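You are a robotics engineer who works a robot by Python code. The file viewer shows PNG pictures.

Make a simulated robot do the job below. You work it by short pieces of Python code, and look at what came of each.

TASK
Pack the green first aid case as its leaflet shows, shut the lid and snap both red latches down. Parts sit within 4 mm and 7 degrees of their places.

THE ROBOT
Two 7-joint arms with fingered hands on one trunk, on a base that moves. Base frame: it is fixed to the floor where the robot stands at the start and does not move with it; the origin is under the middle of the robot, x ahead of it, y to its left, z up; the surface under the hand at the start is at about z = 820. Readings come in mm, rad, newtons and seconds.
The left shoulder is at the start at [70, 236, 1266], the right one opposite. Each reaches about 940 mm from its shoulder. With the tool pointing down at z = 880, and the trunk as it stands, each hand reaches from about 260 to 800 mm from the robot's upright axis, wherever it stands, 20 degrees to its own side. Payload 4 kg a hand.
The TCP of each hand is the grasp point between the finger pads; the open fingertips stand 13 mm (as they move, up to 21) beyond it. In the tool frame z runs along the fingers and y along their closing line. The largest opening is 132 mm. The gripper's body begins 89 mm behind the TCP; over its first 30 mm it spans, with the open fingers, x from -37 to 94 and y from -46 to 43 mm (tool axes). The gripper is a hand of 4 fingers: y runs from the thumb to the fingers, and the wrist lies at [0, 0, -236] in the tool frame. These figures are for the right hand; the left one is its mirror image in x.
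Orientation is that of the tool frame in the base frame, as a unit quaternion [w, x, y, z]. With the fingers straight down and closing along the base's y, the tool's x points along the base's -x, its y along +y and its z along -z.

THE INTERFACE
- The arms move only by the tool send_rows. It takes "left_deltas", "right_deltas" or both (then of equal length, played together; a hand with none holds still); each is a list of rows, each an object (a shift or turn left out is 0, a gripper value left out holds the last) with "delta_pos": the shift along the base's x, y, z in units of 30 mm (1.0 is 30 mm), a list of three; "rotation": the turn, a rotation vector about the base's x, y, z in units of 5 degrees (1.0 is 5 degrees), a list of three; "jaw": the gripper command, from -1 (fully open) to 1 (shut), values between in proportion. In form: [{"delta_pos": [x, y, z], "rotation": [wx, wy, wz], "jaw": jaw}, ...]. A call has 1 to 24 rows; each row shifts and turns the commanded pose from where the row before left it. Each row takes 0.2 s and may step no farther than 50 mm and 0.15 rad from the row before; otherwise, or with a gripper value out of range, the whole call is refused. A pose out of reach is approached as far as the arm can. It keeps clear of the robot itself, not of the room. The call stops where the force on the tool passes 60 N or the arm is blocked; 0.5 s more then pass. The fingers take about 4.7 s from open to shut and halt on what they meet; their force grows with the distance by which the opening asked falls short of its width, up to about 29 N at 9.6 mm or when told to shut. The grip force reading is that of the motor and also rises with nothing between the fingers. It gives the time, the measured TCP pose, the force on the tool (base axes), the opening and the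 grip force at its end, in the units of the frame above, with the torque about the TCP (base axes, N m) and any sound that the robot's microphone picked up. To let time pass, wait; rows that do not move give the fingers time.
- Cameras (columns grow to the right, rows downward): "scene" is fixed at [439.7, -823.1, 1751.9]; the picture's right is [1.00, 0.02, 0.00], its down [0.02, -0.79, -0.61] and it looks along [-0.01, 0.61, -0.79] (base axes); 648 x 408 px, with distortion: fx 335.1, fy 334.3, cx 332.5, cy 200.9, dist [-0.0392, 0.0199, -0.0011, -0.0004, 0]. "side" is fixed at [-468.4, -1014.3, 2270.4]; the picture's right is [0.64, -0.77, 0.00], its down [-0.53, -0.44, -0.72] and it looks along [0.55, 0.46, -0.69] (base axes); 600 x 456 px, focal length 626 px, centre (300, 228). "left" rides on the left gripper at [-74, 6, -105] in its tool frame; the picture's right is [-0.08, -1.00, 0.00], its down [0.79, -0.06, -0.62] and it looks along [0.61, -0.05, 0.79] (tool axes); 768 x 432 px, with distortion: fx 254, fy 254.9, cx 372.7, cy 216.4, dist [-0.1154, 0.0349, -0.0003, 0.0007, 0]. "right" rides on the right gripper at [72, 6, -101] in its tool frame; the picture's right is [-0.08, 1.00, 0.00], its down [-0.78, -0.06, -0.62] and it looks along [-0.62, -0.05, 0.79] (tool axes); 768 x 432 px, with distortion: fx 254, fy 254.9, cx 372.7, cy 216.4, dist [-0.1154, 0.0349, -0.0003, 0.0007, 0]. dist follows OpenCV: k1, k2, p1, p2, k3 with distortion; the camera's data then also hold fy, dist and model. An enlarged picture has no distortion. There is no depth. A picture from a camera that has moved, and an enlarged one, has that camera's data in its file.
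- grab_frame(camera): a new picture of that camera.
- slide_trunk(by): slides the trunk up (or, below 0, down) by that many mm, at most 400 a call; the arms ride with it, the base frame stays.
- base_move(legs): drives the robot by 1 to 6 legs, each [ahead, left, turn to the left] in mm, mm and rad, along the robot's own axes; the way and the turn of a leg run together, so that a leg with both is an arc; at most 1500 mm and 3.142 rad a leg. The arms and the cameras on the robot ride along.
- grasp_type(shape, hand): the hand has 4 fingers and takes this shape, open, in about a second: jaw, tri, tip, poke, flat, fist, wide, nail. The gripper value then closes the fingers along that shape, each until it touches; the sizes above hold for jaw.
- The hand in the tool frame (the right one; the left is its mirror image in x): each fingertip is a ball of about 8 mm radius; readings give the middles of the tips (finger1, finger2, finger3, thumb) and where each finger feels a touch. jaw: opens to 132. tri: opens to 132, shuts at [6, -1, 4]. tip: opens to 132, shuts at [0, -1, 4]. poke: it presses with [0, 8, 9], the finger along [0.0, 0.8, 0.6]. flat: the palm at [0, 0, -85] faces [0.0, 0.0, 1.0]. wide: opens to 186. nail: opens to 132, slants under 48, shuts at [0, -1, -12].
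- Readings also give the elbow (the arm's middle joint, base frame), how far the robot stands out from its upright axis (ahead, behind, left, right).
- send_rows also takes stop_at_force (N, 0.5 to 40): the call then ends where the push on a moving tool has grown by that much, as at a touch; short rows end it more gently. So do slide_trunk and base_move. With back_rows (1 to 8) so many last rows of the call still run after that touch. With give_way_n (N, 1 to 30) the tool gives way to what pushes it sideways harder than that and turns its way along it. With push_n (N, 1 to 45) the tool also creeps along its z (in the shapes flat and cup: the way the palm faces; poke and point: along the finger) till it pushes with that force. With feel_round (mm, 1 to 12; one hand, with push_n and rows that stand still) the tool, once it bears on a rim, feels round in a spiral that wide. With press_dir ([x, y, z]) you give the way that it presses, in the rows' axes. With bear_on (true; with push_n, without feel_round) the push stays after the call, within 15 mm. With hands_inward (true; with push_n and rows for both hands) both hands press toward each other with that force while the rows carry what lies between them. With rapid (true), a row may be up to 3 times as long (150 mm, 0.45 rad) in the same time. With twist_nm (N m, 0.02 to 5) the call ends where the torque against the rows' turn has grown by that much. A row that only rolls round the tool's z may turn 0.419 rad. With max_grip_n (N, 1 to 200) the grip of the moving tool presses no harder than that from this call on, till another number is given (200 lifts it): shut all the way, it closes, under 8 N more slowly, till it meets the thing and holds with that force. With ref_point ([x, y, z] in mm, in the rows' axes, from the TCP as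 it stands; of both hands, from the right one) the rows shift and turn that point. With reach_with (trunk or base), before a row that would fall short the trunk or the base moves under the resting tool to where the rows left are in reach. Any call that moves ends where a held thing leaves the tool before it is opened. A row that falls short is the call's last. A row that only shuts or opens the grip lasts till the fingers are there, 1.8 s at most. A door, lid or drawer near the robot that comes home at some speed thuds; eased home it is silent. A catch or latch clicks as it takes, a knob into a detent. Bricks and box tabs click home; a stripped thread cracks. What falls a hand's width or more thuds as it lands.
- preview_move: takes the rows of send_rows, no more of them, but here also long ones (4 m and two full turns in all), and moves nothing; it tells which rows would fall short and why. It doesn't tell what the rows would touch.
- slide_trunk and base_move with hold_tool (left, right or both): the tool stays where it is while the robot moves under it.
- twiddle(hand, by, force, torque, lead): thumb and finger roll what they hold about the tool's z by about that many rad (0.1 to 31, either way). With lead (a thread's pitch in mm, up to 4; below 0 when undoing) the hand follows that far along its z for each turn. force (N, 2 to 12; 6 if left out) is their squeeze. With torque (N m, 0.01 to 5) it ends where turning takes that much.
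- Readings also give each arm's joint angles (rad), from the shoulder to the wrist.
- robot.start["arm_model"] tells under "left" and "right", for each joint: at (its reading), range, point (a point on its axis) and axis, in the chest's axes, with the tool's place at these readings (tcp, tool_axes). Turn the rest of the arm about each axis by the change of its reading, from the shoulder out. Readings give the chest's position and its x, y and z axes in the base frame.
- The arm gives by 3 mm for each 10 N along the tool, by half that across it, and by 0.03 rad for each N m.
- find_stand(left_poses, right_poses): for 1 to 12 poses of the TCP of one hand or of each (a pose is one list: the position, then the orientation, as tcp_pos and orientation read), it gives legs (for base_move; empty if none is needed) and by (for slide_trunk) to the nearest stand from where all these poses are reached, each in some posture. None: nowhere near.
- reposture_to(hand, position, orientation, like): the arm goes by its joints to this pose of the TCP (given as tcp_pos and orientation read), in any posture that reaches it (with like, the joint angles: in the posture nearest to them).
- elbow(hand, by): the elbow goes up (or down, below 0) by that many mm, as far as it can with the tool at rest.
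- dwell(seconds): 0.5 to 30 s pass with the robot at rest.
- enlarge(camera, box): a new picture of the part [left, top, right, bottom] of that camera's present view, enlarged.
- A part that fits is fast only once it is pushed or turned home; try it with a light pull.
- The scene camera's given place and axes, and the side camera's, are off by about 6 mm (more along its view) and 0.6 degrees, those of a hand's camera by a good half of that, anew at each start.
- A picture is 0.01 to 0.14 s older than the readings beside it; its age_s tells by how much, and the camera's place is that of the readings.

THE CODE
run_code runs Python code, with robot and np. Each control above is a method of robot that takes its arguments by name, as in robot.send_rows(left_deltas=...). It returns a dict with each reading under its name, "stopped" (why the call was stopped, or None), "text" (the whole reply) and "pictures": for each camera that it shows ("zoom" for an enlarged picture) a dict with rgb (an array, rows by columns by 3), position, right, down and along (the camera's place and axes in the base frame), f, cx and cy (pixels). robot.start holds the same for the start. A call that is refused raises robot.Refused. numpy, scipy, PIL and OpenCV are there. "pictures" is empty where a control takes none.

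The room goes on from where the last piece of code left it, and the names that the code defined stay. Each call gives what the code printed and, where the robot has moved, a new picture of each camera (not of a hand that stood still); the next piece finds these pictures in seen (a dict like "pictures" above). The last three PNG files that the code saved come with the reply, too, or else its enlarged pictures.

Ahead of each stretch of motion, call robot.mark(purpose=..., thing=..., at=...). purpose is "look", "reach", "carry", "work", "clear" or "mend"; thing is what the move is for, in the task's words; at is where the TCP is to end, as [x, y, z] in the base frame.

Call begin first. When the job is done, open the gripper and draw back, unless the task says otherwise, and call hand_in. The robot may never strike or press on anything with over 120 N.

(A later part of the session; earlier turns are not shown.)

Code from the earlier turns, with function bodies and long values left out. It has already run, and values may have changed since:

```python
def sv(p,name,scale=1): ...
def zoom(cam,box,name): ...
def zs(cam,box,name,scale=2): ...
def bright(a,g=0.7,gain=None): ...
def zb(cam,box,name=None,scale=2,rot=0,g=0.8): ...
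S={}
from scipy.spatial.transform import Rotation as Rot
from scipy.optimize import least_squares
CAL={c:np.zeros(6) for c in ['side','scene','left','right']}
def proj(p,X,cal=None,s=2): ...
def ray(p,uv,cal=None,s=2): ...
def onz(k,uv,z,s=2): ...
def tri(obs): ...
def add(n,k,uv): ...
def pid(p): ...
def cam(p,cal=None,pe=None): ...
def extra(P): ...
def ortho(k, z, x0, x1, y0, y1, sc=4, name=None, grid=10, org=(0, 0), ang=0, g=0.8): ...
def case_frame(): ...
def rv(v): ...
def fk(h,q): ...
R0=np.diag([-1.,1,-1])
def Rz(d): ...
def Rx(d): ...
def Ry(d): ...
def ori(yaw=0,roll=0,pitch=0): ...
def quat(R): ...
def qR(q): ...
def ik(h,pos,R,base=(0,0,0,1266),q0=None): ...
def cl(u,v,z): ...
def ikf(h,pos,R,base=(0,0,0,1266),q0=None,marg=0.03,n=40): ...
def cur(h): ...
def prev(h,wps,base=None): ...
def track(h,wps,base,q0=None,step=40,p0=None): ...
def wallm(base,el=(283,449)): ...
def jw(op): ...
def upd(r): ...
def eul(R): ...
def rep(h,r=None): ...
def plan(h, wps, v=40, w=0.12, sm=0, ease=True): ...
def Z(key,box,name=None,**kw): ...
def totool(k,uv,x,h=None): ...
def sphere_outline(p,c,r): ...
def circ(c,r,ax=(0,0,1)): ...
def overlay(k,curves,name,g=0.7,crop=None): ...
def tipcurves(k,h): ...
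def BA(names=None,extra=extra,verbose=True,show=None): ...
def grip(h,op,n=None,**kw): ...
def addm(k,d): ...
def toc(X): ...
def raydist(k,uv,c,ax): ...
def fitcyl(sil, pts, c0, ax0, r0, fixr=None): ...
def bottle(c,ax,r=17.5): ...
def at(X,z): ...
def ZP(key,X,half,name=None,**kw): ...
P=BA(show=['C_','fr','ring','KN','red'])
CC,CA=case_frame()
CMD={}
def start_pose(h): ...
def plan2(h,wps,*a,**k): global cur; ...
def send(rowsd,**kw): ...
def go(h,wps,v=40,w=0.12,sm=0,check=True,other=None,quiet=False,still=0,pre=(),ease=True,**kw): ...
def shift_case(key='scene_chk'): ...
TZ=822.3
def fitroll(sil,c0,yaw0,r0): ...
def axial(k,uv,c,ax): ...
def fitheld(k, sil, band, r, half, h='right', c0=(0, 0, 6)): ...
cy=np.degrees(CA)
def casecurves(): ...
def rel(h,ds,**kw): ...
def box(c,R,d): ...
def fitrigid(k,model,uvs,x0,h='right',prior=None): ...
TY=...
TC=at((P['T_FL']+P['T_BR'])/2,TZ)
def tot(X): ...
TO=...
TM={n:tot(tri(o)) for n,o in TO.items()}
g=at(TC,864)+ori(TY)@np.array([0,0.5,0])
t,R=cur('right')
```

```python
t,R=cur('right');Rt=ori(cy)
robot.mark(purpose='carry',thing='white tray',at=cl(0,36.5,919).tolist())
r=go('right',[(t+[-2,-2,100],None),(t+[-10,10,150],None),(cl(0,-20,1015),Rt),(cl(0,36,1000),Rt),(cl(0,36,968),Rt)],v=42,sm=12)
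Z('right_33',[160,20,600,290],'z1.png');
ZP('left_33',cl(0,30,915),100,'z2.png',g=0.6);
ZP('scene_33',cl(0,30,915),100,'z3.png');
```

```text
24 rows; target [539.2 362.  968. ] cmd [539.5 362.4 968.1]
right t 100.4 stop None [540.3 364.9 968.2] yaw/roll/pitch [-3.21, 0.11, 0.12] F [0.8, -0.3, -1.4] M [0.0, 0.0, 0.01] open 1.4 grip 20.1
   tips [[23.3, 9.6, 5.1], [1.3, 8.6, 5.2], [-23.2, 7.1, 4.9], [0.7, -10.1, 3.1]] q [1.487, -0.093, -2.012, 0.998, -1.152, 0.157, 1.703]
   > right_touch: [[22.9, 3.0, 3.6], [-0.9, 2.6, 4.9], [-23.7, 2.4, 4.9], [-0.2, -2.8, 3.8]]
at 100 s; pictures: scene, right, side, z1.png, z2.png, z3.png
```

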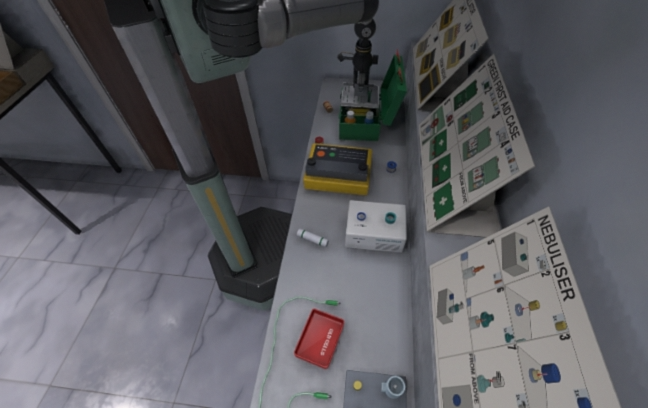

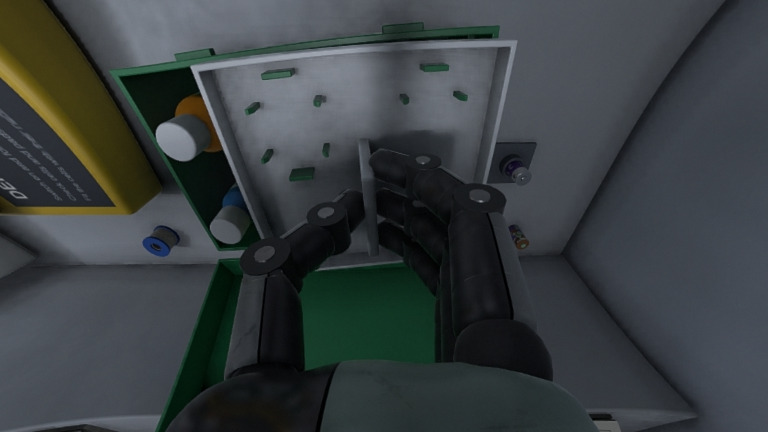

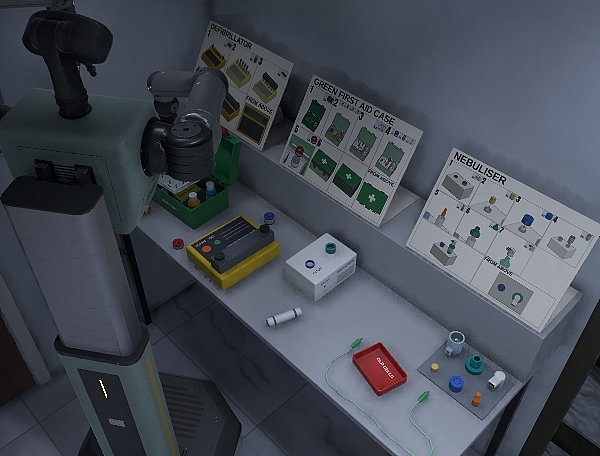

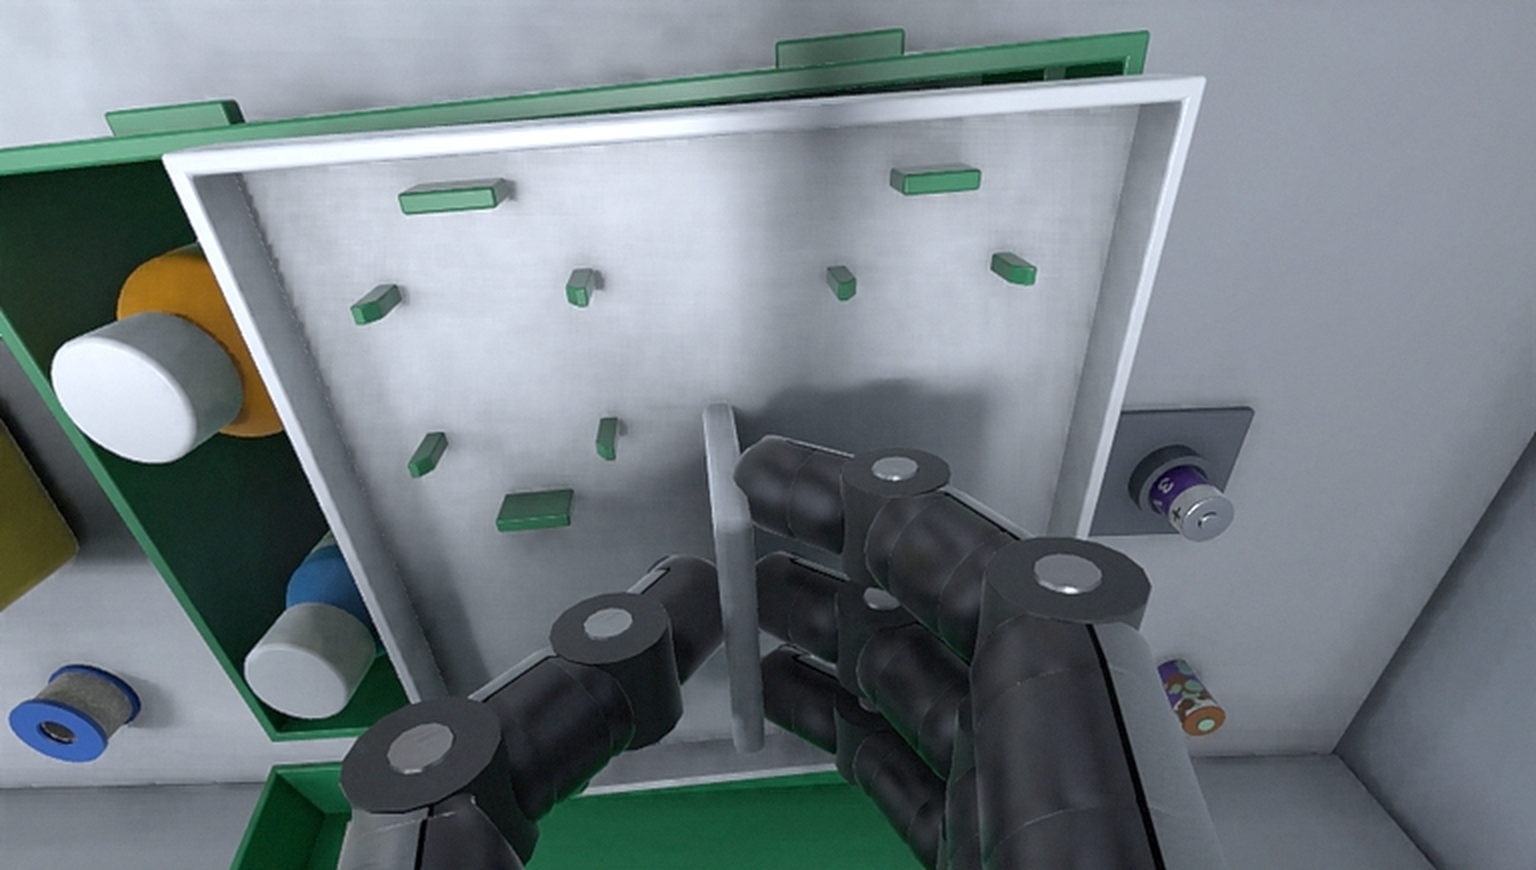

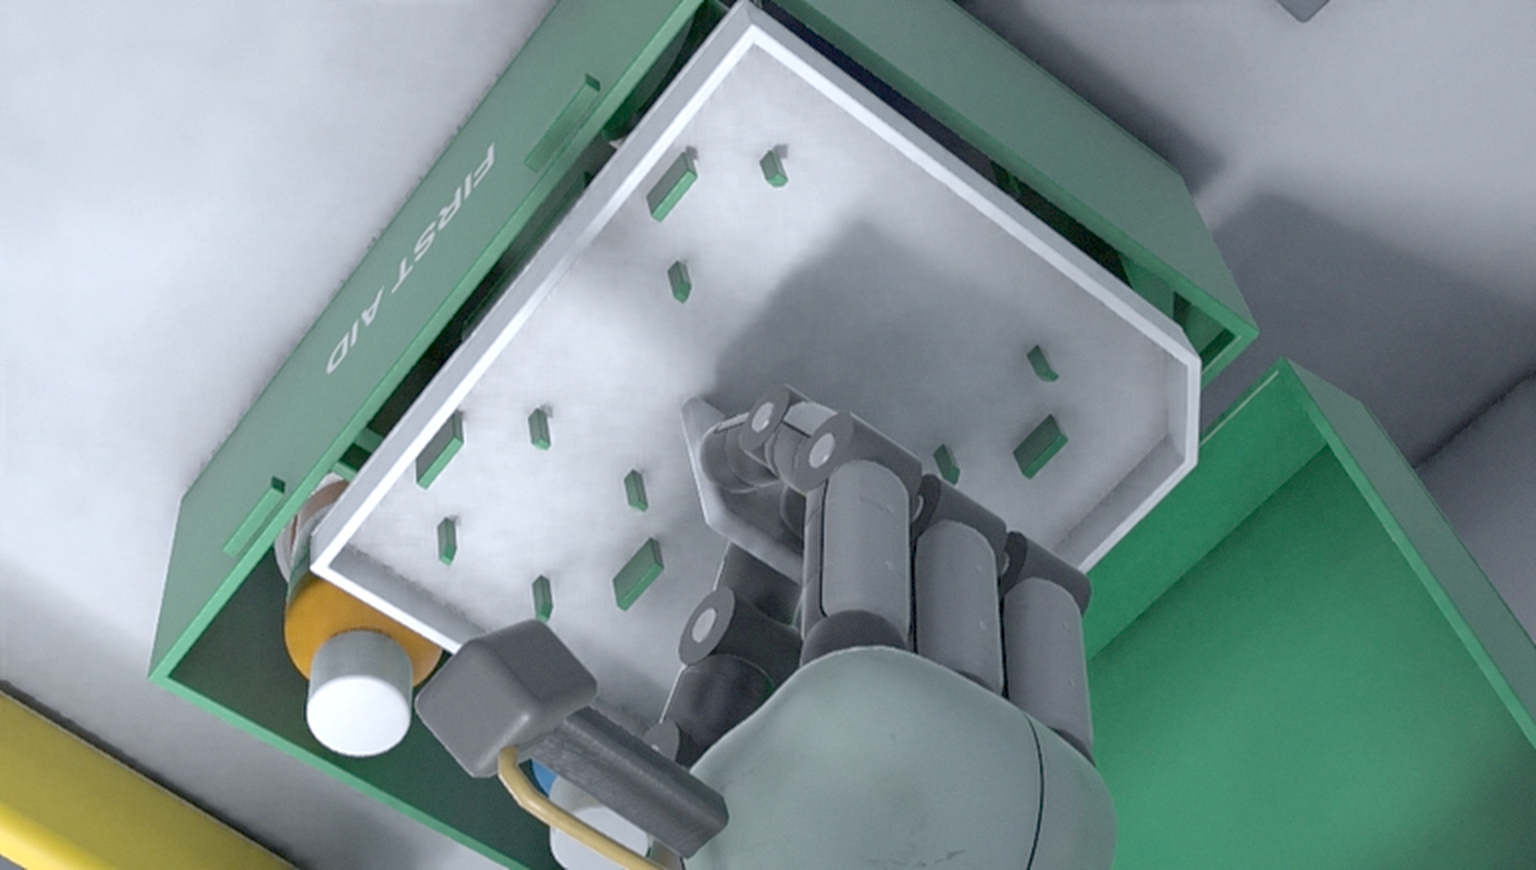

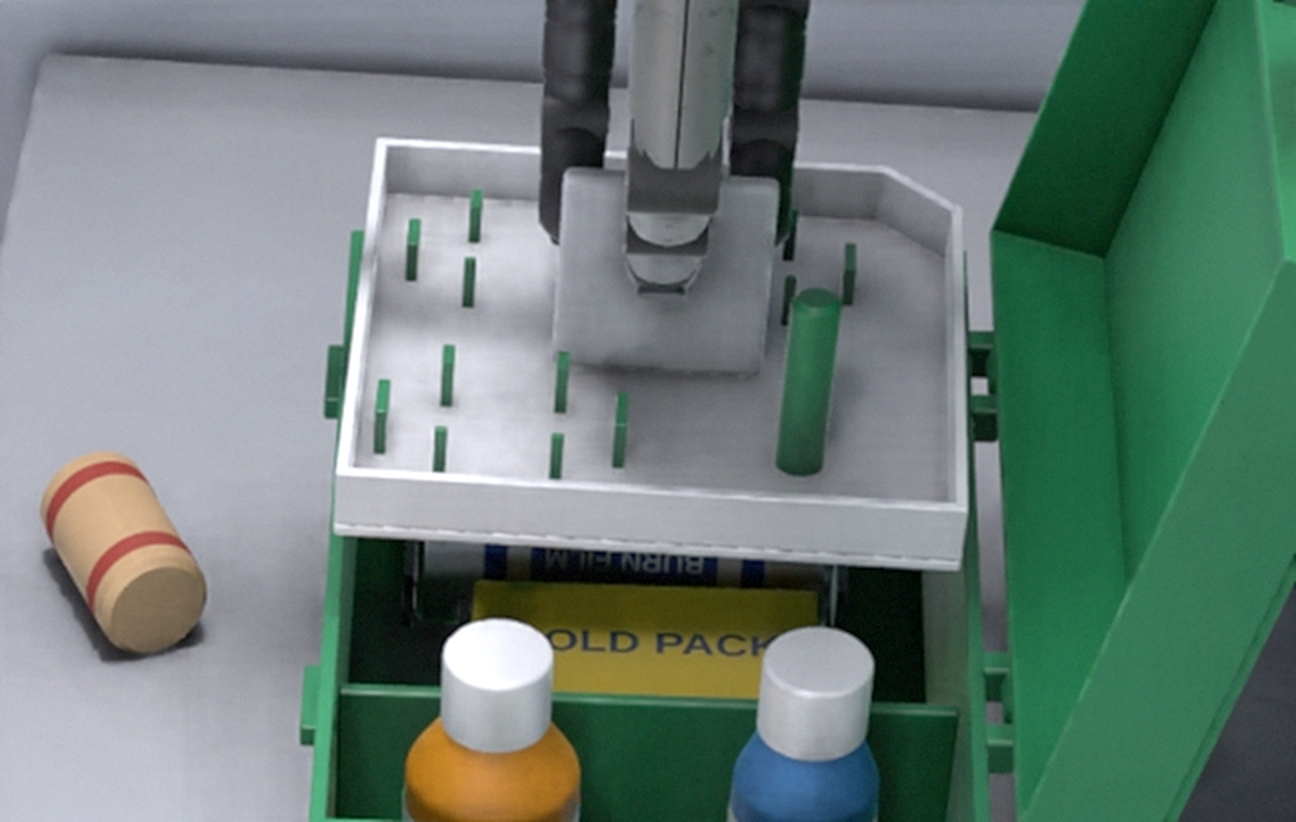

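```python
TM.update({'T_FL':np.array([-74.5,78.8,14.8]),'T_FR':np.array([-74.5,-78.8,14.8]),'T_BR':np.array([74.5,-78.8,14.8]),'T_BL1':np.array([55.5,78.8,14.8]),'T_BL2':np.array([74.5,59.8,14.8]),'T_FRb':np.array([-74.5,-78.8,-0.3]),'T_BRb':np.array([74.5,-78.8,-0.3])})
def fittray(obs,x0):
    ks=list(obs)
    def res(x):
        r=[]
        for i,k in enumerate(ks):
            p=S[k];e=x[6+6*i:12+6*i];cam(p);c=cam(p,CAL,{p['_id']:e})
            for n,uv in obs[k].items():
                X=x[:3]+rv(x[3:6])@TM[n] if n in TM else P[n]
                q=(X-c[0])@c[1];r+=[(q[0]-(uv[0]/2-p['cx'])/p['f']*q[2])/0.35,(q[1]-(uv[1]/2-p['cy'])/p['f']*q[2])/0.35]
        n=len(r)
        for i in range(len(ks)): r+=list(x[6+6*i:9+6*i]/1.0)+list(x[9+6*i:12+6*i]/0.003)
        res.n=n;return np.array(r)
    o=least_squares(res,np.concatenate([x0,np.zeros(6*len(ks))]),x_scale='jac');print('rms',np.sqrt(np.mean(o.fun[:res.n]**2))*0.35,np.abs(o.fun[:res.n]).max()*0.35)
    X,Rr=o.x[:3],rv(o.x[3:6]);print('tray in case',toc(X),'yaw/roll/pitch',np.round(Rot.from_matrix(Rz(-cy)@Rr).as_euler('ZXY',degrees=True),2).tolist())
    return X,Rr
obs={'right_33':{'T_FR':(162,156),'T_FL':(1207,76),'B_sF':(447,202),'G_sF':(941,181),'B_sB':(533,523),'C_FL':(1150,31),'C_BR':(272,741)},
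'left_33':{'T_FL':(752,24),'T_FR':(310,570),'T_BL1':(1201,361),'T_BL2':(1198,464),'C_FR':(147,679),'C_BL':(1259,332),'G_sB':(1046,457),'B_sB':(642,587),'G_sF':(676,197)},
'scene_33':{'T_FL':(377,138),'T_FR':(335,472),'T_BR':(966,510),'T_BL1':(887,166),'T_BL2':(962,207),'T_FRb':(333,533),'T_BRb':(960,571),'T_peg':(819,298)}}
X,Rr=fittray(obs,np.concatenate([cl(0,36,927),[0,0,CA]]))
t,R=cur('right');TH=(R.T@(X-t),R.T@Rr);print(TH[0],np.round(Rot.from_matrix(R0@TH[1]).as_euler('ZXY',degrees=True),2).tolist())
# inner faces of the case, from earlier close views
print('divider left face',toc(onz('right_26',(1318,183),889)),toc(onz('right_26',(40,275),889)),toc(onz('right_25',(1093,88),889)),toc(onz('right_25',(266,162),889)),toc(onz('right_8b',(653,3),889)))
print('inner FL',toc(onz('right_19',(1203,73),907.2)),'outer',toc(onz('right_19',(1250,18),907.2)),'inner FR',toc(onz('right_14',(356,412),907.2)),toc(onz('right_14',(303,372),907.2)))
```

```text
rms 0.3446345371303417 1.026056319597103
tray in case [ -0.7  35.7 926. ] yaw/roll/pitch [-1.41, -4.11, 0.61]
[ 1.5 -3.3 42.2] [-1.04, -4.22, 0.49]
divider left face [-76.2 -41.9 889. ] [ 78.6 -42.  889. ] [-75.2 -42.8 889. ] [ 76.5 -42.7 889. ] [-67.4 -43.8 889. ]
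inner FL [-74.9 116.1 907.2] outer [-78.9 120.4 907.2] inner FR [ -74.7 -115.1  907.2] [ -78.3 -119.2  907.2]
at 100 s; pictures: none, as the robot has not moved
```

```python
def toolfor(X,Rr): 
    R=Rr@TH[1].T;return X-R@TH[0],R
tb,Rt=toolfor(cl(0,33,911.5),Rz(cy))
t,R=cur('right');e=t-CMD['right']
r=go('right',[(tb-0.4*e,Rt)],v=6)
Z('right_34',[160,20,600,290],'z1.png');
ZP('left_34',cl(0,30,915),105,'z2.png',g=0.6);
ZP('scene_34',cl(0,30,915),100,'z3.png');
```

```text
4 rows; target [539.9 358.2 953.8] cmd [539.7 357.5 953.8]
right t 102.4 stop None [540.2 358.  954.3] yaw/roll/pitch [-1.46, 4.02, -0.75] F [-0.6, -0.6, -0.5] M [-0.01, 0.02, 0.02] open 1.4 grip 20.0
   tips [[23.3, 9.6, 5.1], [1.3, 8.6, 5.2], [-23.2, 7.1, 4.9], [0.7, -10.1, 3.1]] q [1.47, 0.002, -2.0, 1.129, -1.068, 0.059, 1.707]
   > right_touch: [[23.5, 2.7, 3.7], [-0.3, 2.6, 5.8], [-23.3, 1.7, 4.8], [0.0, -3.2, 4.2]]
at 102 s; pictures: scene, right, side, z1.png, z2.png, z3.png
```

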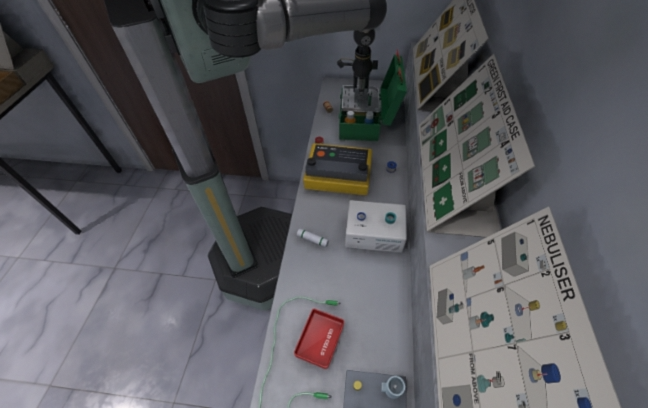

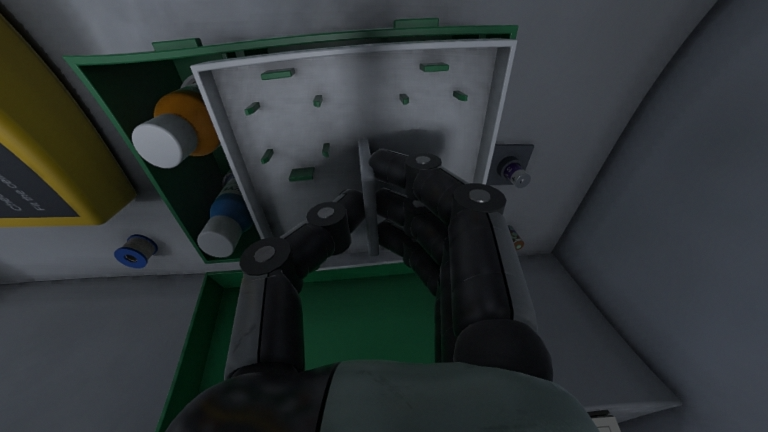

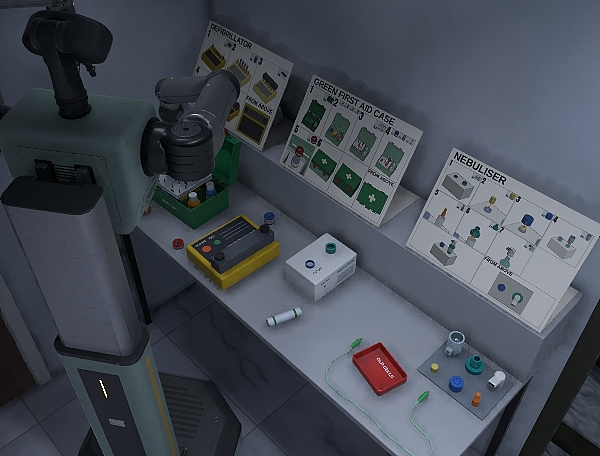

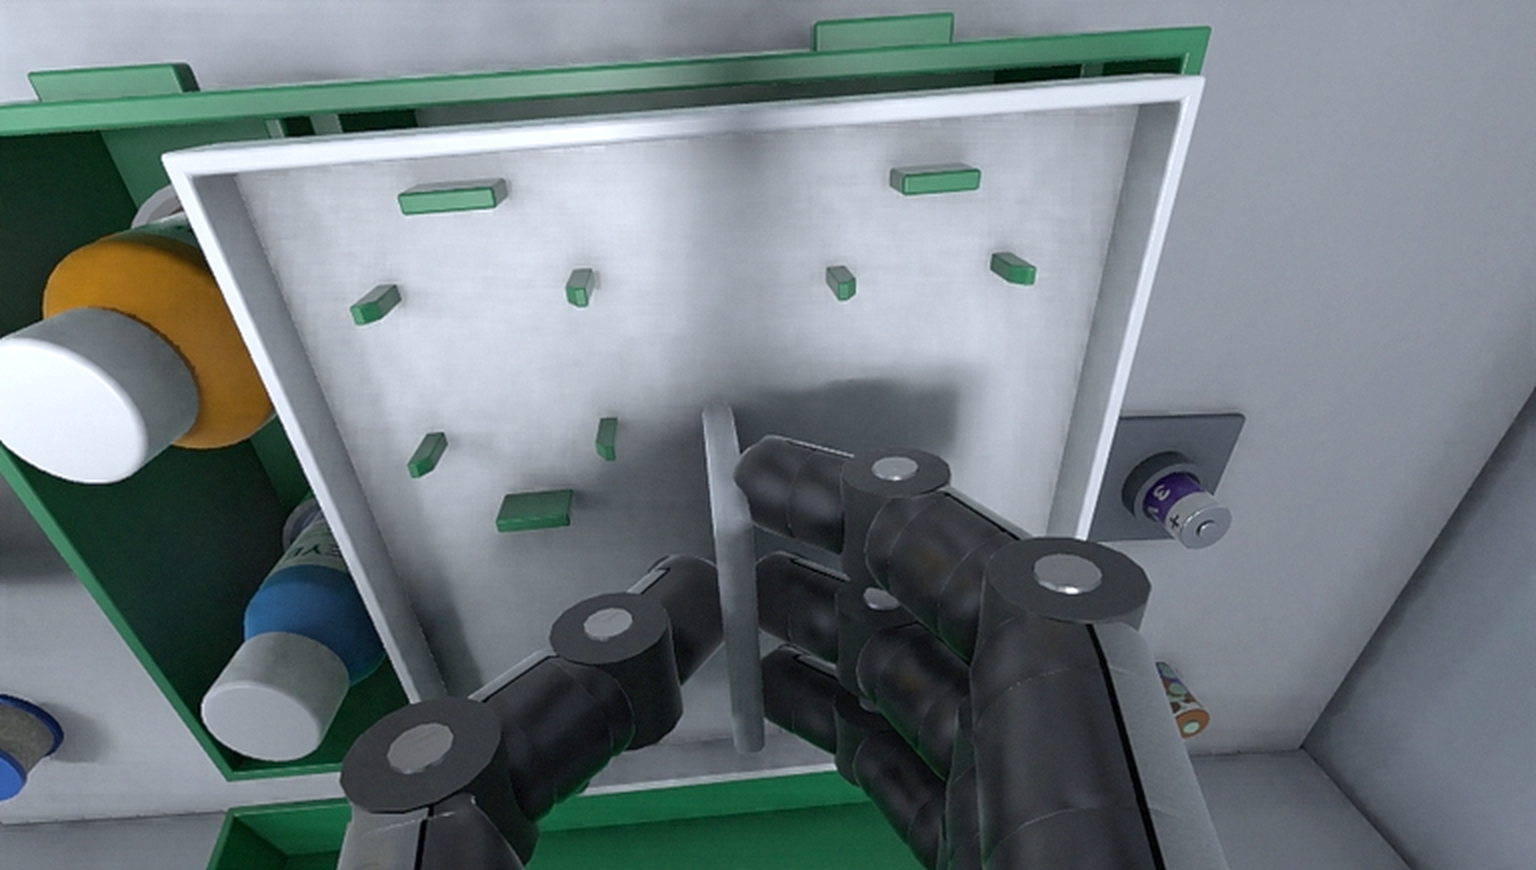

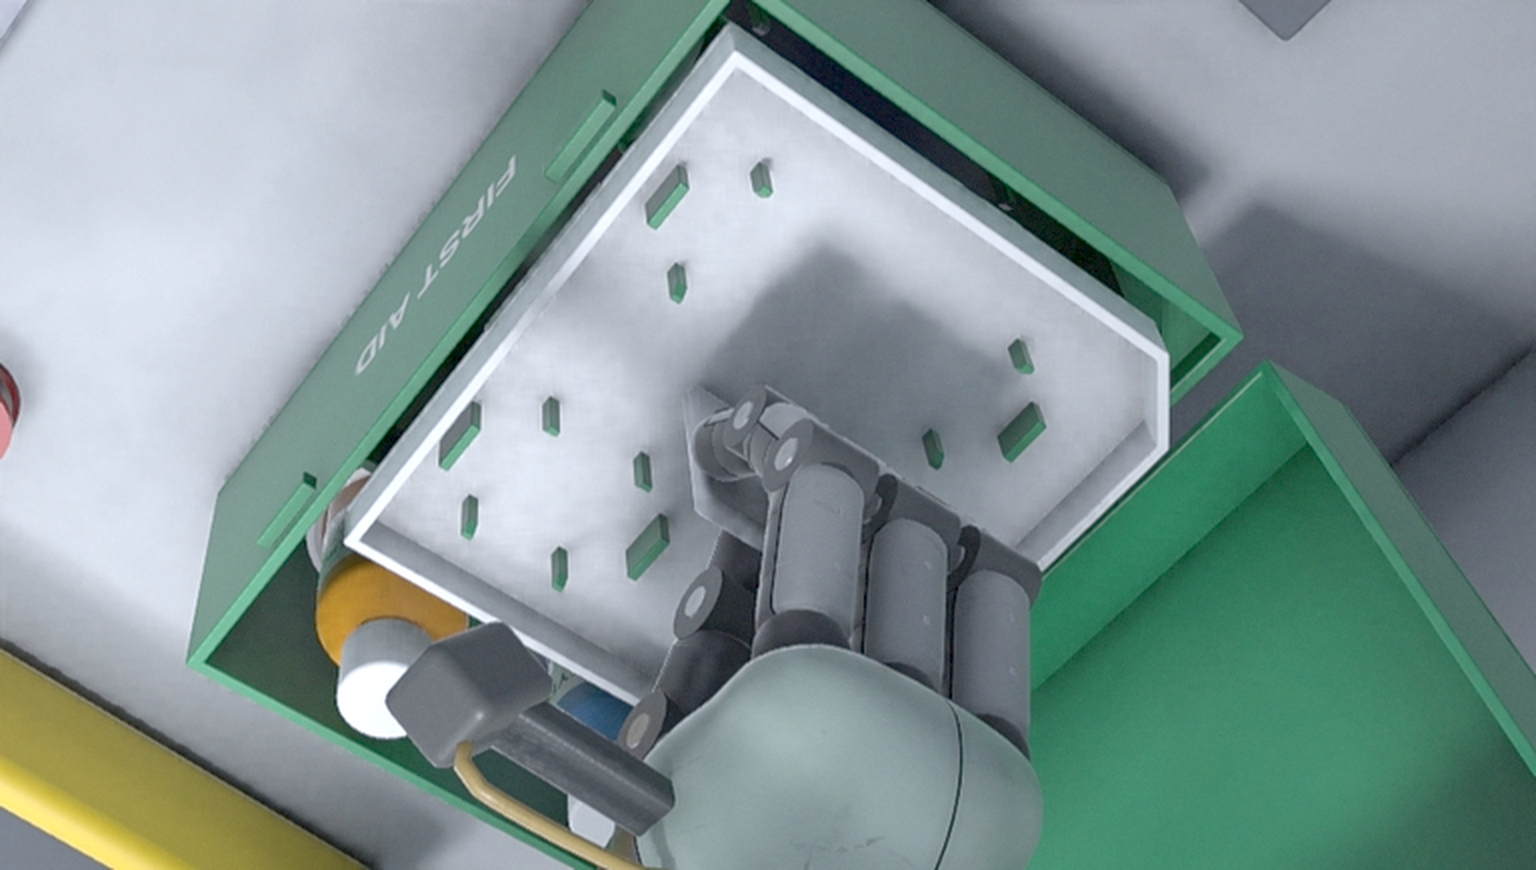

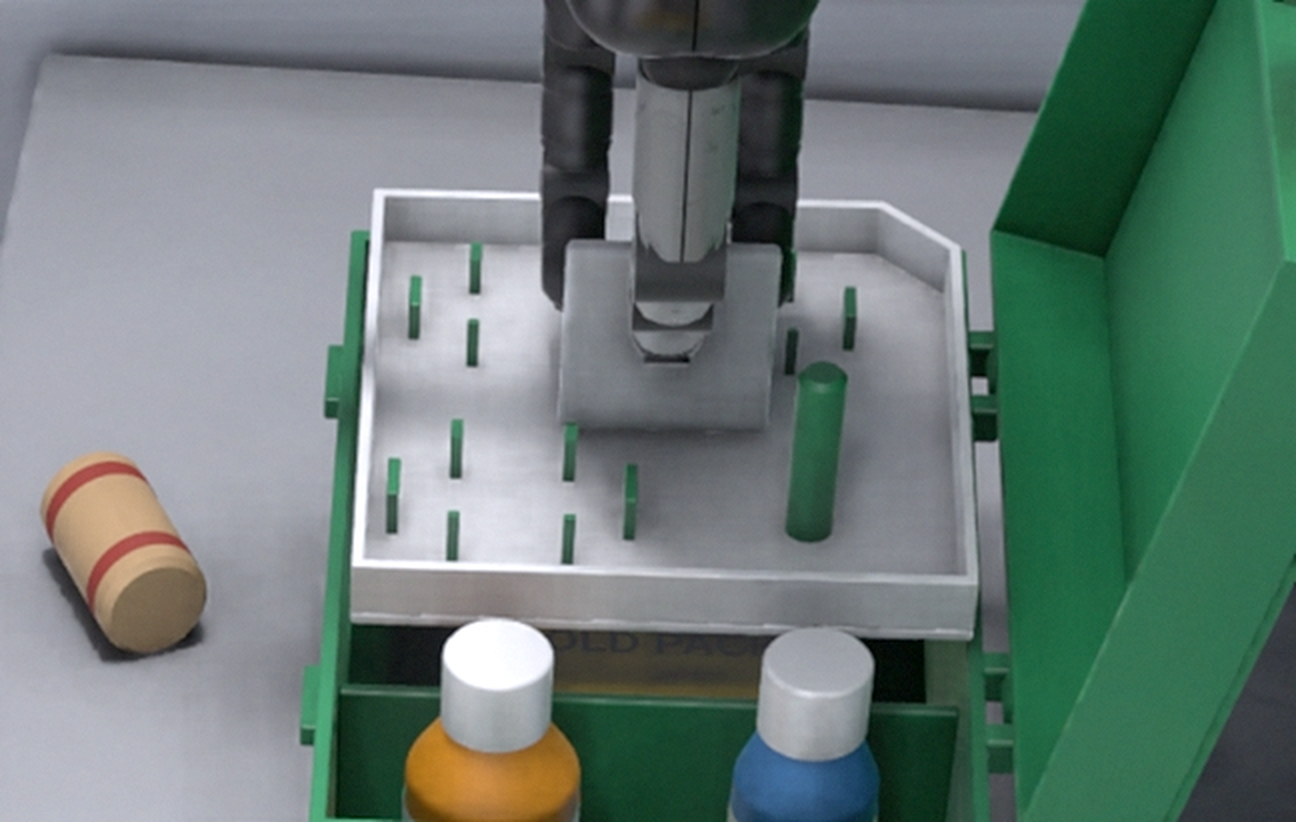

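```python
obs={'right_34':{'T_FR':(162,156),'T_FL':(1207,76),'B_sF':(447,202),'G_sF':(941,181),'B_sB':(533,523),'C_FL':(1212,26),'C_BR':(228,781)},
'left_34':{'T_FL':(735,51),'T_FR':(344,543),'T_BL1':(1169,354),'T_BL2':(1169,451),'C_FR':(186,664),'C_BL':(1243,335),'G_sB':(1027,442),'B_sB':(649,561),'G_sF':(670,206)},
'scene_34':{'T_FL':(374,189),'T_FR':(353,567),'T_BR':(978,585),'T_BL1':(885,201),'T_BL2':(961,247),'T_FRb':(350,623),'T_BRb':(972,641),'T_peg':(824,372),'C_FL':(351,230)}}
X,Rr=fittray(obs,np.concatenate([cl(0,36,927),[0,0,CA]]))
t,R=cur('right');print(toc(t+R@TH[0]))
a=Z('scene_34b',[330,97,355,113]);b=Z('scene_34c',[367,99,392,115])
sv(np.hstack([bright(a['rgb'])[:,124:524],bright(b['rgb'])[:,124:524]]),'z1.png',2)
```

```text
rms 0.3121230725637778 1.2734331487771442
tray in case [  1.8  31.3 912.1] yaw/roll/pitch [0.27, -0.26, -0.22]
[  0.2  31.7 911.9]
at 102 s; pictures: z1.png
```

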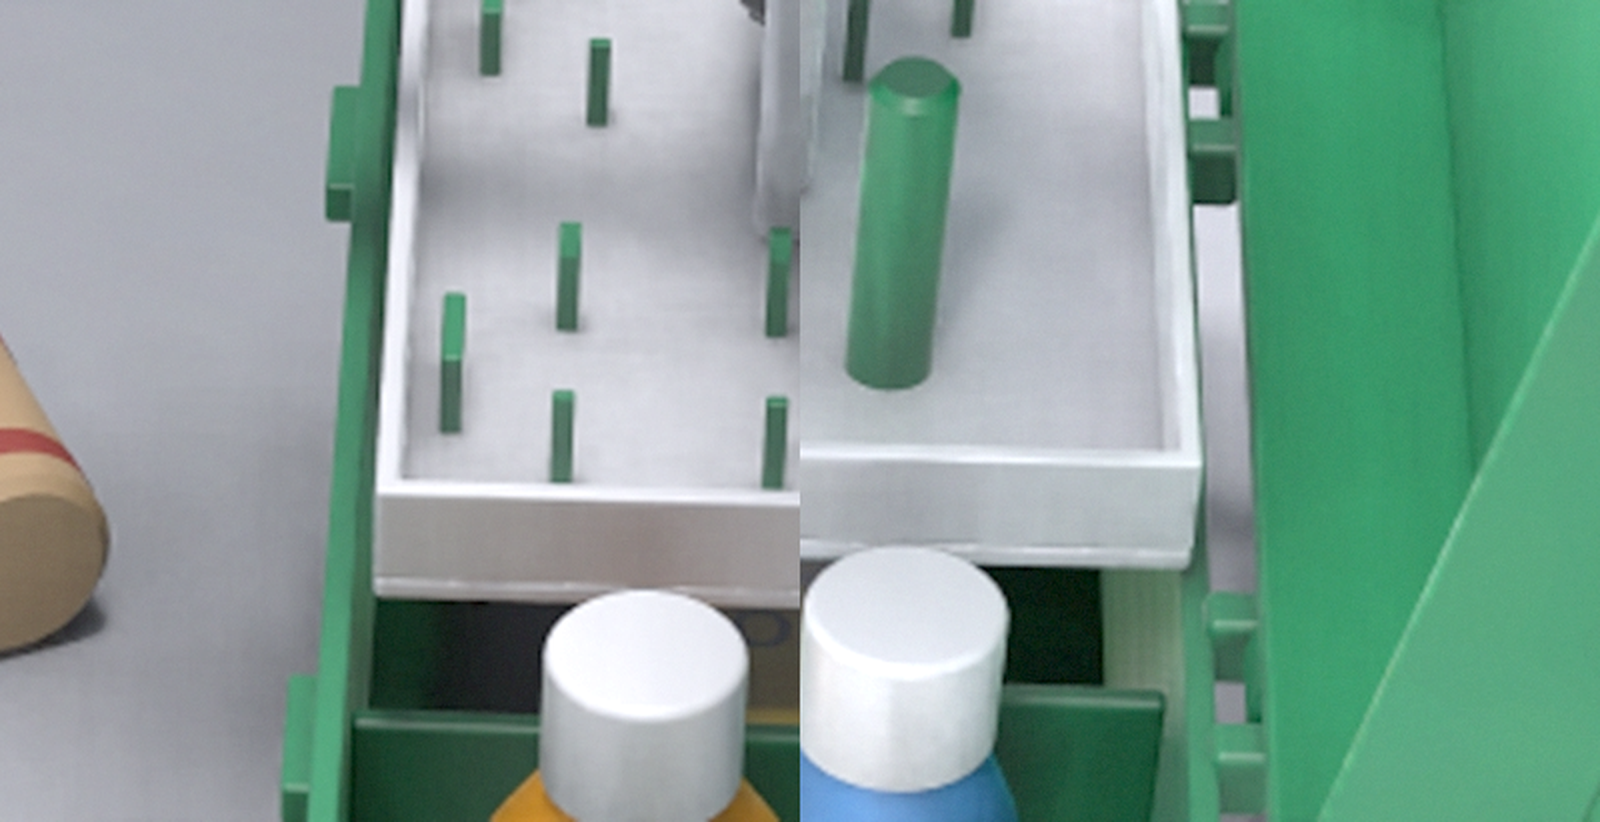

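```python
def relc(h,ds,rots=None,**kw):
    rows=[{'delta_pos':(Rz(cy)@np.array(d,float)/30).tolist()} for d in ds]
    if rots:
        for i,w in rots.items(): rows[i]['rotation']=(Rz(cy)@np.array(w,float)/5).tolist()
    r=send({h:rows},**kw);rep(h);return r
r=relc('right',[(-1.6,2.5,-1),(0,0,-2),(0,0,-4),(0,0.7,-4),(0,1.3,-4),(0,0,-4),(0,0,-4),(0,0,-4),(0,0,-4),(0,0,-4),(0,0,-2)],rots={0:(0.2,0.2,-0.25)},stop_at_force=4)
t,R=cur('right');print(toc(t+R@TH[0]))
Z('right_35',[160,20,600,290],'z1.png');
ZP('left_35',cl(0,30,905),115,'z2.png',g=0.6);
ZP('scene_35',cl(0,30,905),100,'z3.png');
```

```text
right t 105.1 stop stopped in row 11 (right hand): the force on the tool changed by as much as was asked; the commanded pose now lies on the row's line, as far along as the tool got [539.3 361.3 923.1] yaw/roll/pitch [-1.93, 4.25, -0.62] F [1.3, 0.5, 0.8] M [-0.03, 0.01, -0.02] open 1.4 grip 19.6
   tips [[23.3, 9.6, 5.1], [1.3, 8.6, 5.2], [-23.2, 7.1, 4.9], [0.7, -10.1, 3.1]] q [1.405, -0.031, -2.019, 1.045, -1.028, 0.047, 1.676]
   > right_touch: [[22.9, 3.5, 3.7], [0.3, 3.5, 5.0], [-22.8, 2.2, 4.8], [-0.3, -3.6, 3.7]]
   > stopped in row 11 (right hand): the force on the tool changed by as much as was asked; the commanded pose now lies on the row's line, as far along as the tool got
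[ -1.   35.1 880.7]
at 105 s; pictures: scene, right, side, z1.png, z2.png, z3.png
```

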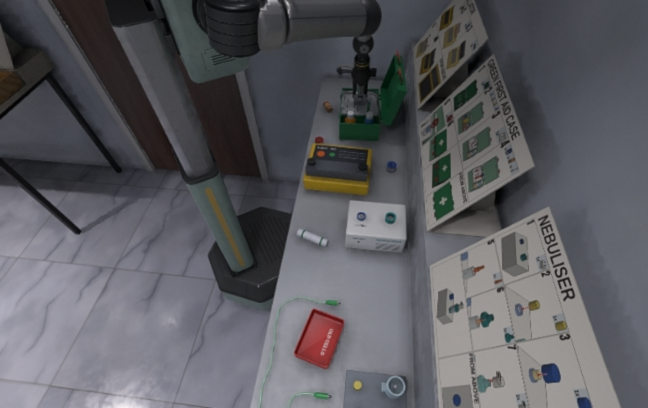

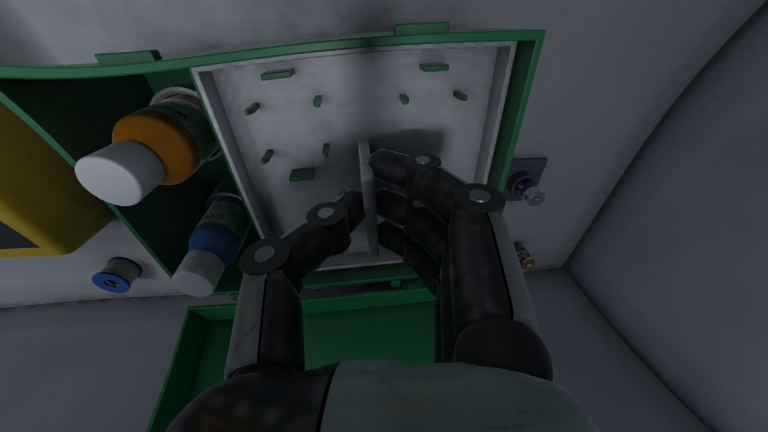

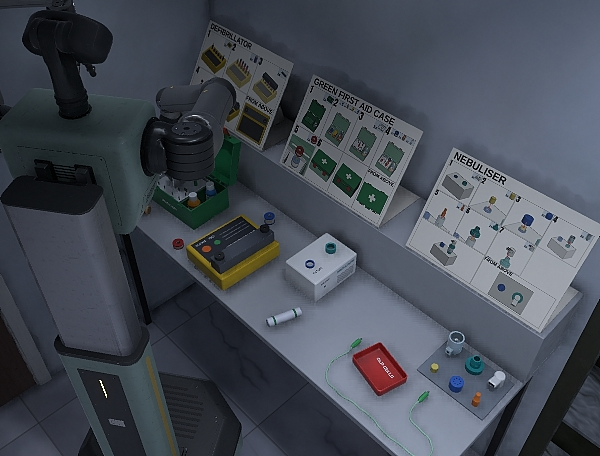

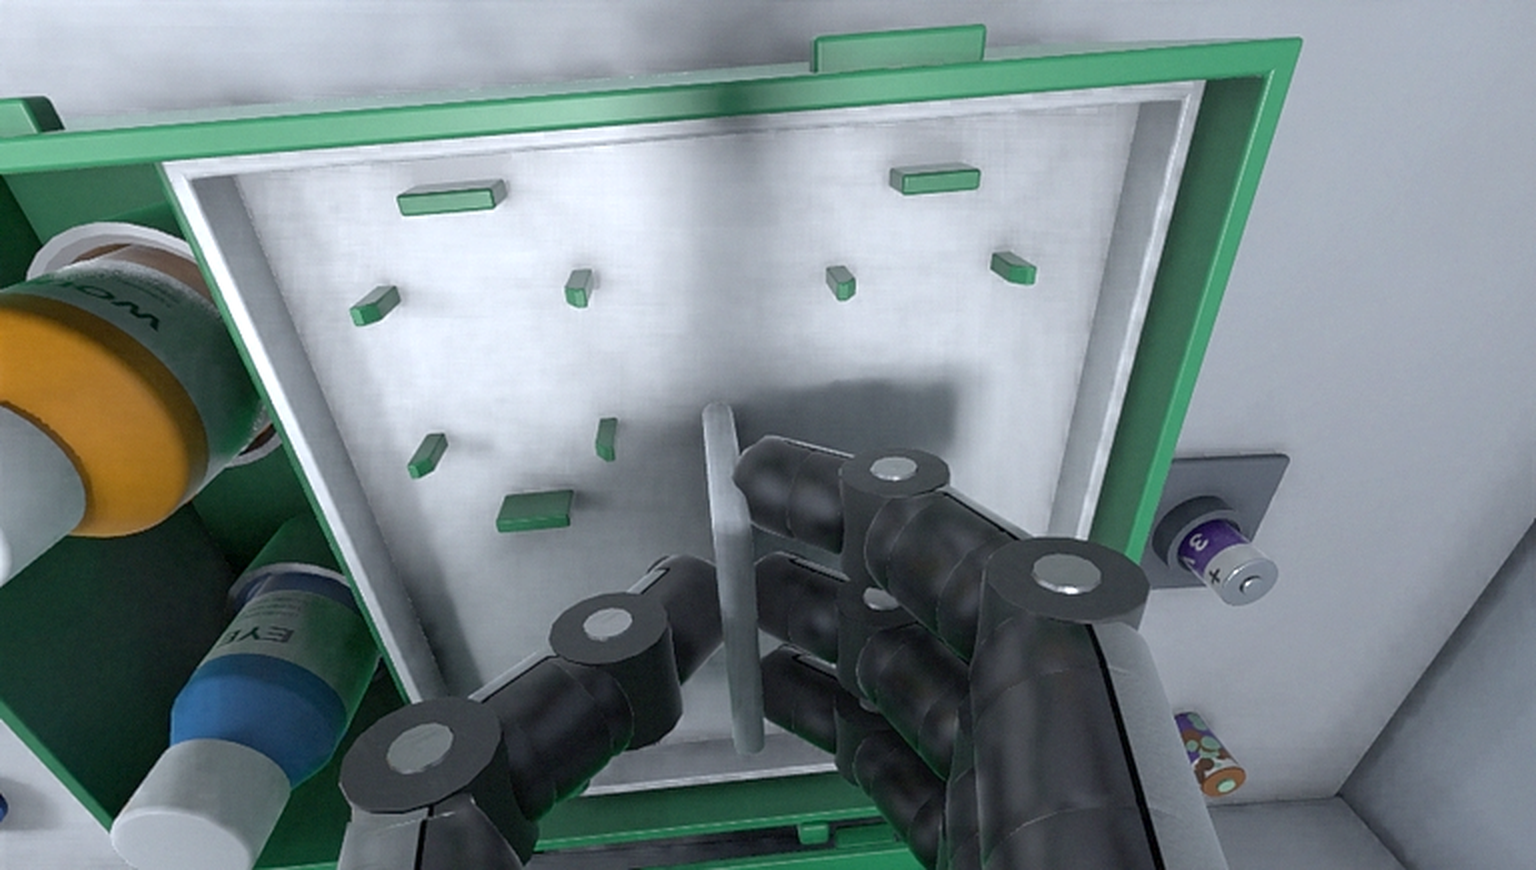

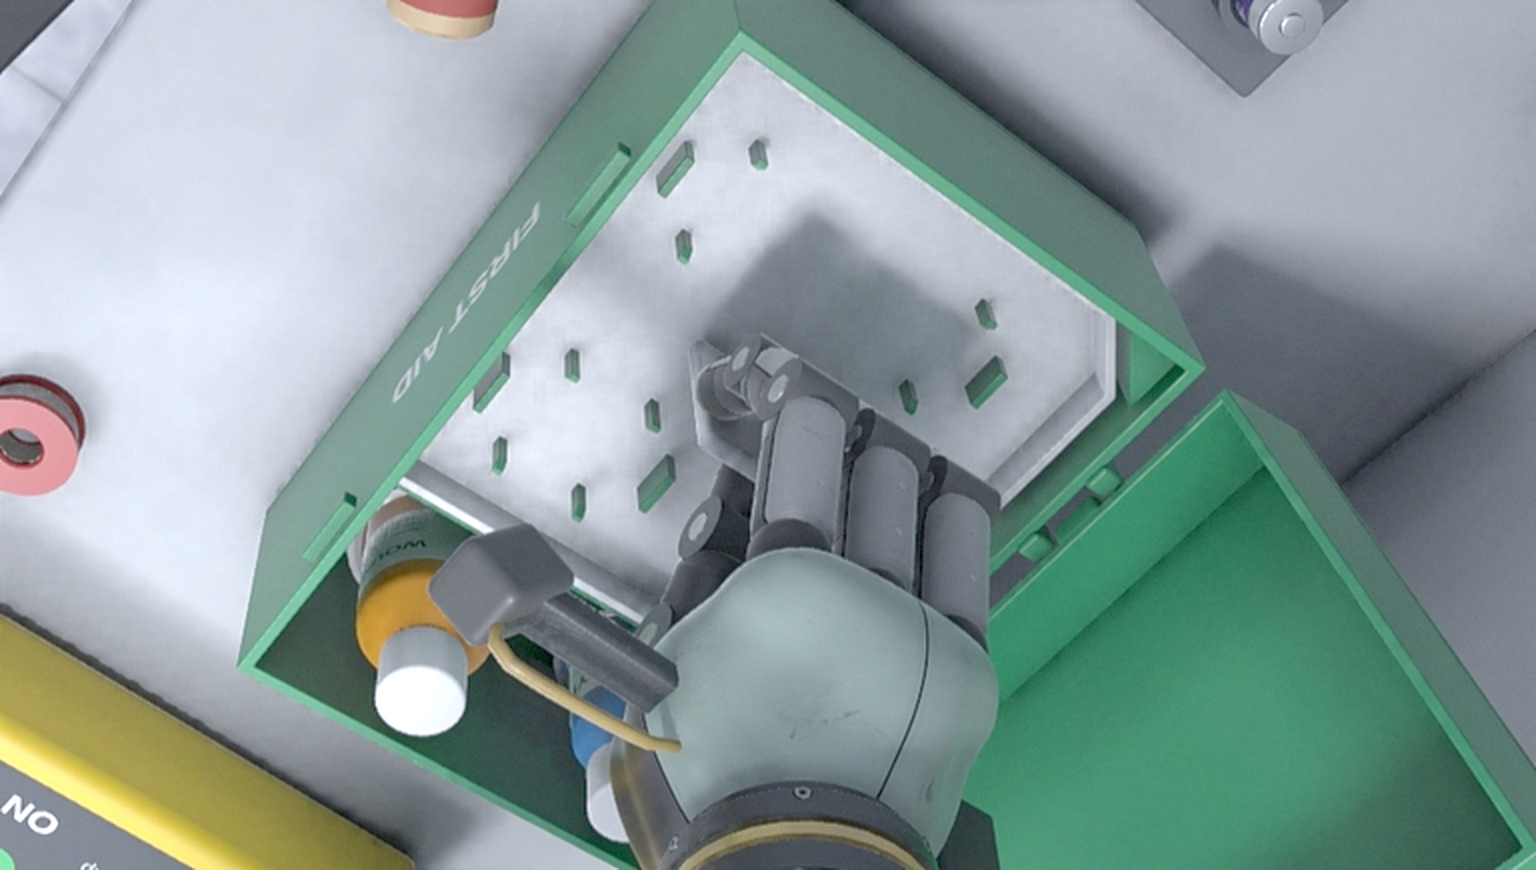

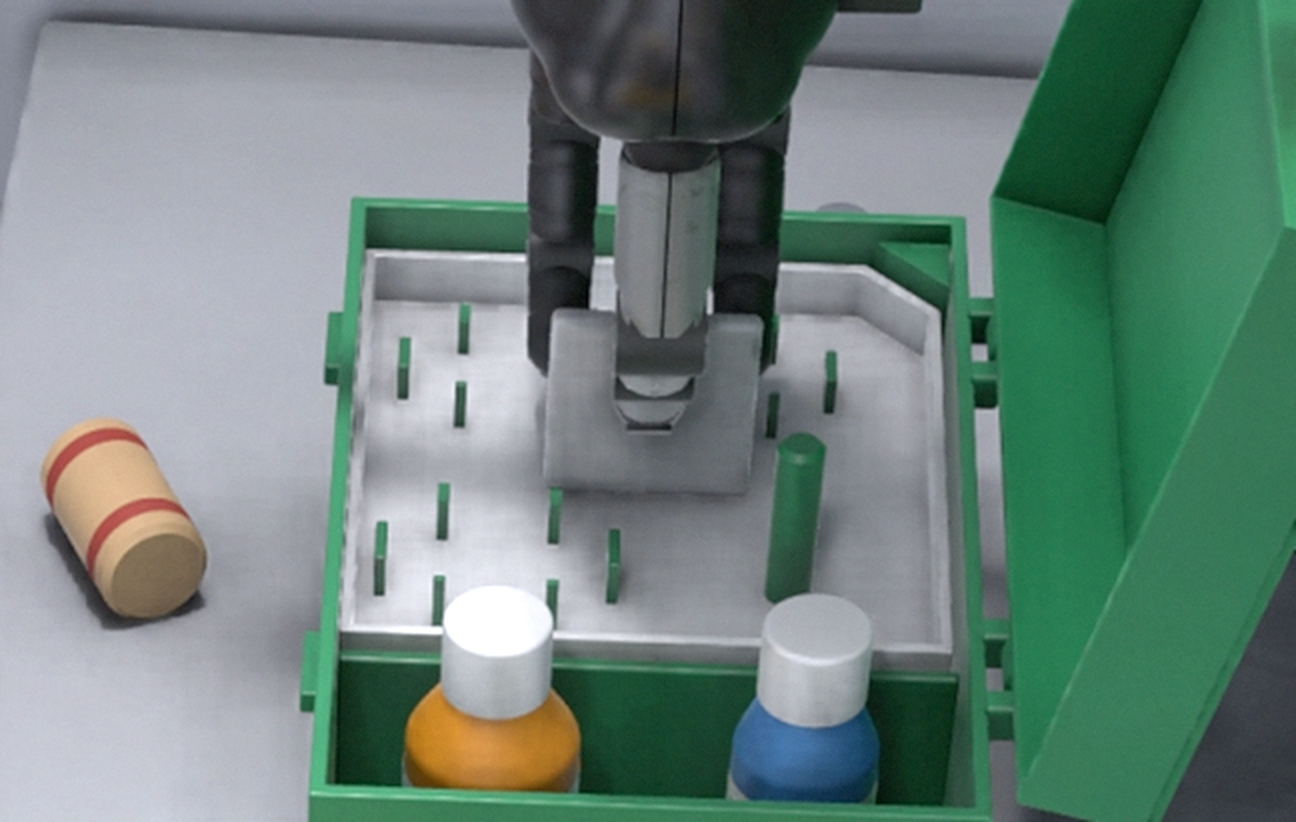

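```python
print('tape',P['bluetape'])
print('riser foot',onz('side_tape',(450,580),TZ),onz('side_tape',(700,762),TZ),onz('right_33',(10,789),TZ),onz('right_33',(240,783),TZ))
print('leaflet foot',tri({'side_tape':(551,242),'scene_case':(972,490)}),tri({'side_tape':(400,143),'scene_case':(967,394)}))
# connector box on the far side of the hand
p=S['scene_hand1'];t,R=p['st']['right']
for uv in [(885,168),(870,205),(870,281),(797,268),(803,152)]:
    o,d=ray(p,uv);o=R.T@(o-t);d=R.T@d;print(uv,[o+d*(y-o[1])/d[1] for y in(-12,12)])
for k,px in {'right_32':[(894,466),(1061,573),(597,622),(412,750)],'right_31':[(962,465),(1136,578),(549,629),(363,762)],'right_17':[(1003,338),(1199,472),(437,531),(225,691)],'right_21':[(1035,522),(1225,661),(409,717),(185,878)],'right_16':[(1188,450),(1412,626),(343,690),(100,880)]}.items():
    print(k,S[k]['tips']['right'][:3].mean(0)[1:],S[k]['tips']['right'][3][1:],[totool(k,uv,x)[1:] for uv,x in zip(px,(33,34,10.5,11.5))])
```

```text
tape [648.6  50.5 844.8]
riser foot [716.9 121.  822.3] [700.6 -24.4 822.3] [701.7 -32.8 822.3] [713.4  85.6 822.3]
leaflet foot [ 715.4   60.3 1024.4] [ 725.2  145.3 1023.7]
(885, 168) [array([ -59.9,  -12. , -161. ]), array([ -54.7,   12. , -127.9])]
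(870, 205) [array([ -56.6,  -12. , -144.8]), array([ -51.2,   12. , -110.8])]
(870, 281) [array([ -57.3,  -12. , -112.9]), array([-52. ,  12. , -77.1])]
(797, 268) [array([ -38.5,  -12. , -111.3]), array([-32.2,  12. , -75.5])]
(803, 152) [array([ -39.8,  -12. , -160.2]), array([ -33.5,   12. , -127. ])]
right_32 [9.1 4.8] [-12.5   4.5] [array([ 25.2, -11.6]), array([ 38.1, -43. ]), array([-22. , -13.8]), array([-42.3, -41.5])]
right_31 [19.   4.9] [-20.8   3.6] [array([ 33.7, -14.8]), array([ 44.2, -46.5]), array([-29.9, -16.2]), array([-48.5, -44.4])]
right_17 [26.8  5.2] [-28.    3.7] [array([ 41.4, -16.3]), array([ 49.6, -48. ]), array([-33.5, -17.5]), array([-50. , -46.6])]
right_21 [30.7  4.8] [-33.7   4.3] [array([ 44.8, -13.7]), array([ 51.5, -46.7]), array([-39.8, -15.8]), array([-57.1, -45.5])]
right_16 [37.5  4.9] [-36.9   3.8] [array([ 47.3, -20.5]), array([ 51.6, -52.7]), array([-42.9, -20.2]), array([-56.6, -48.6])]
at 105 s; pictures: none, as the robot has not moved
```

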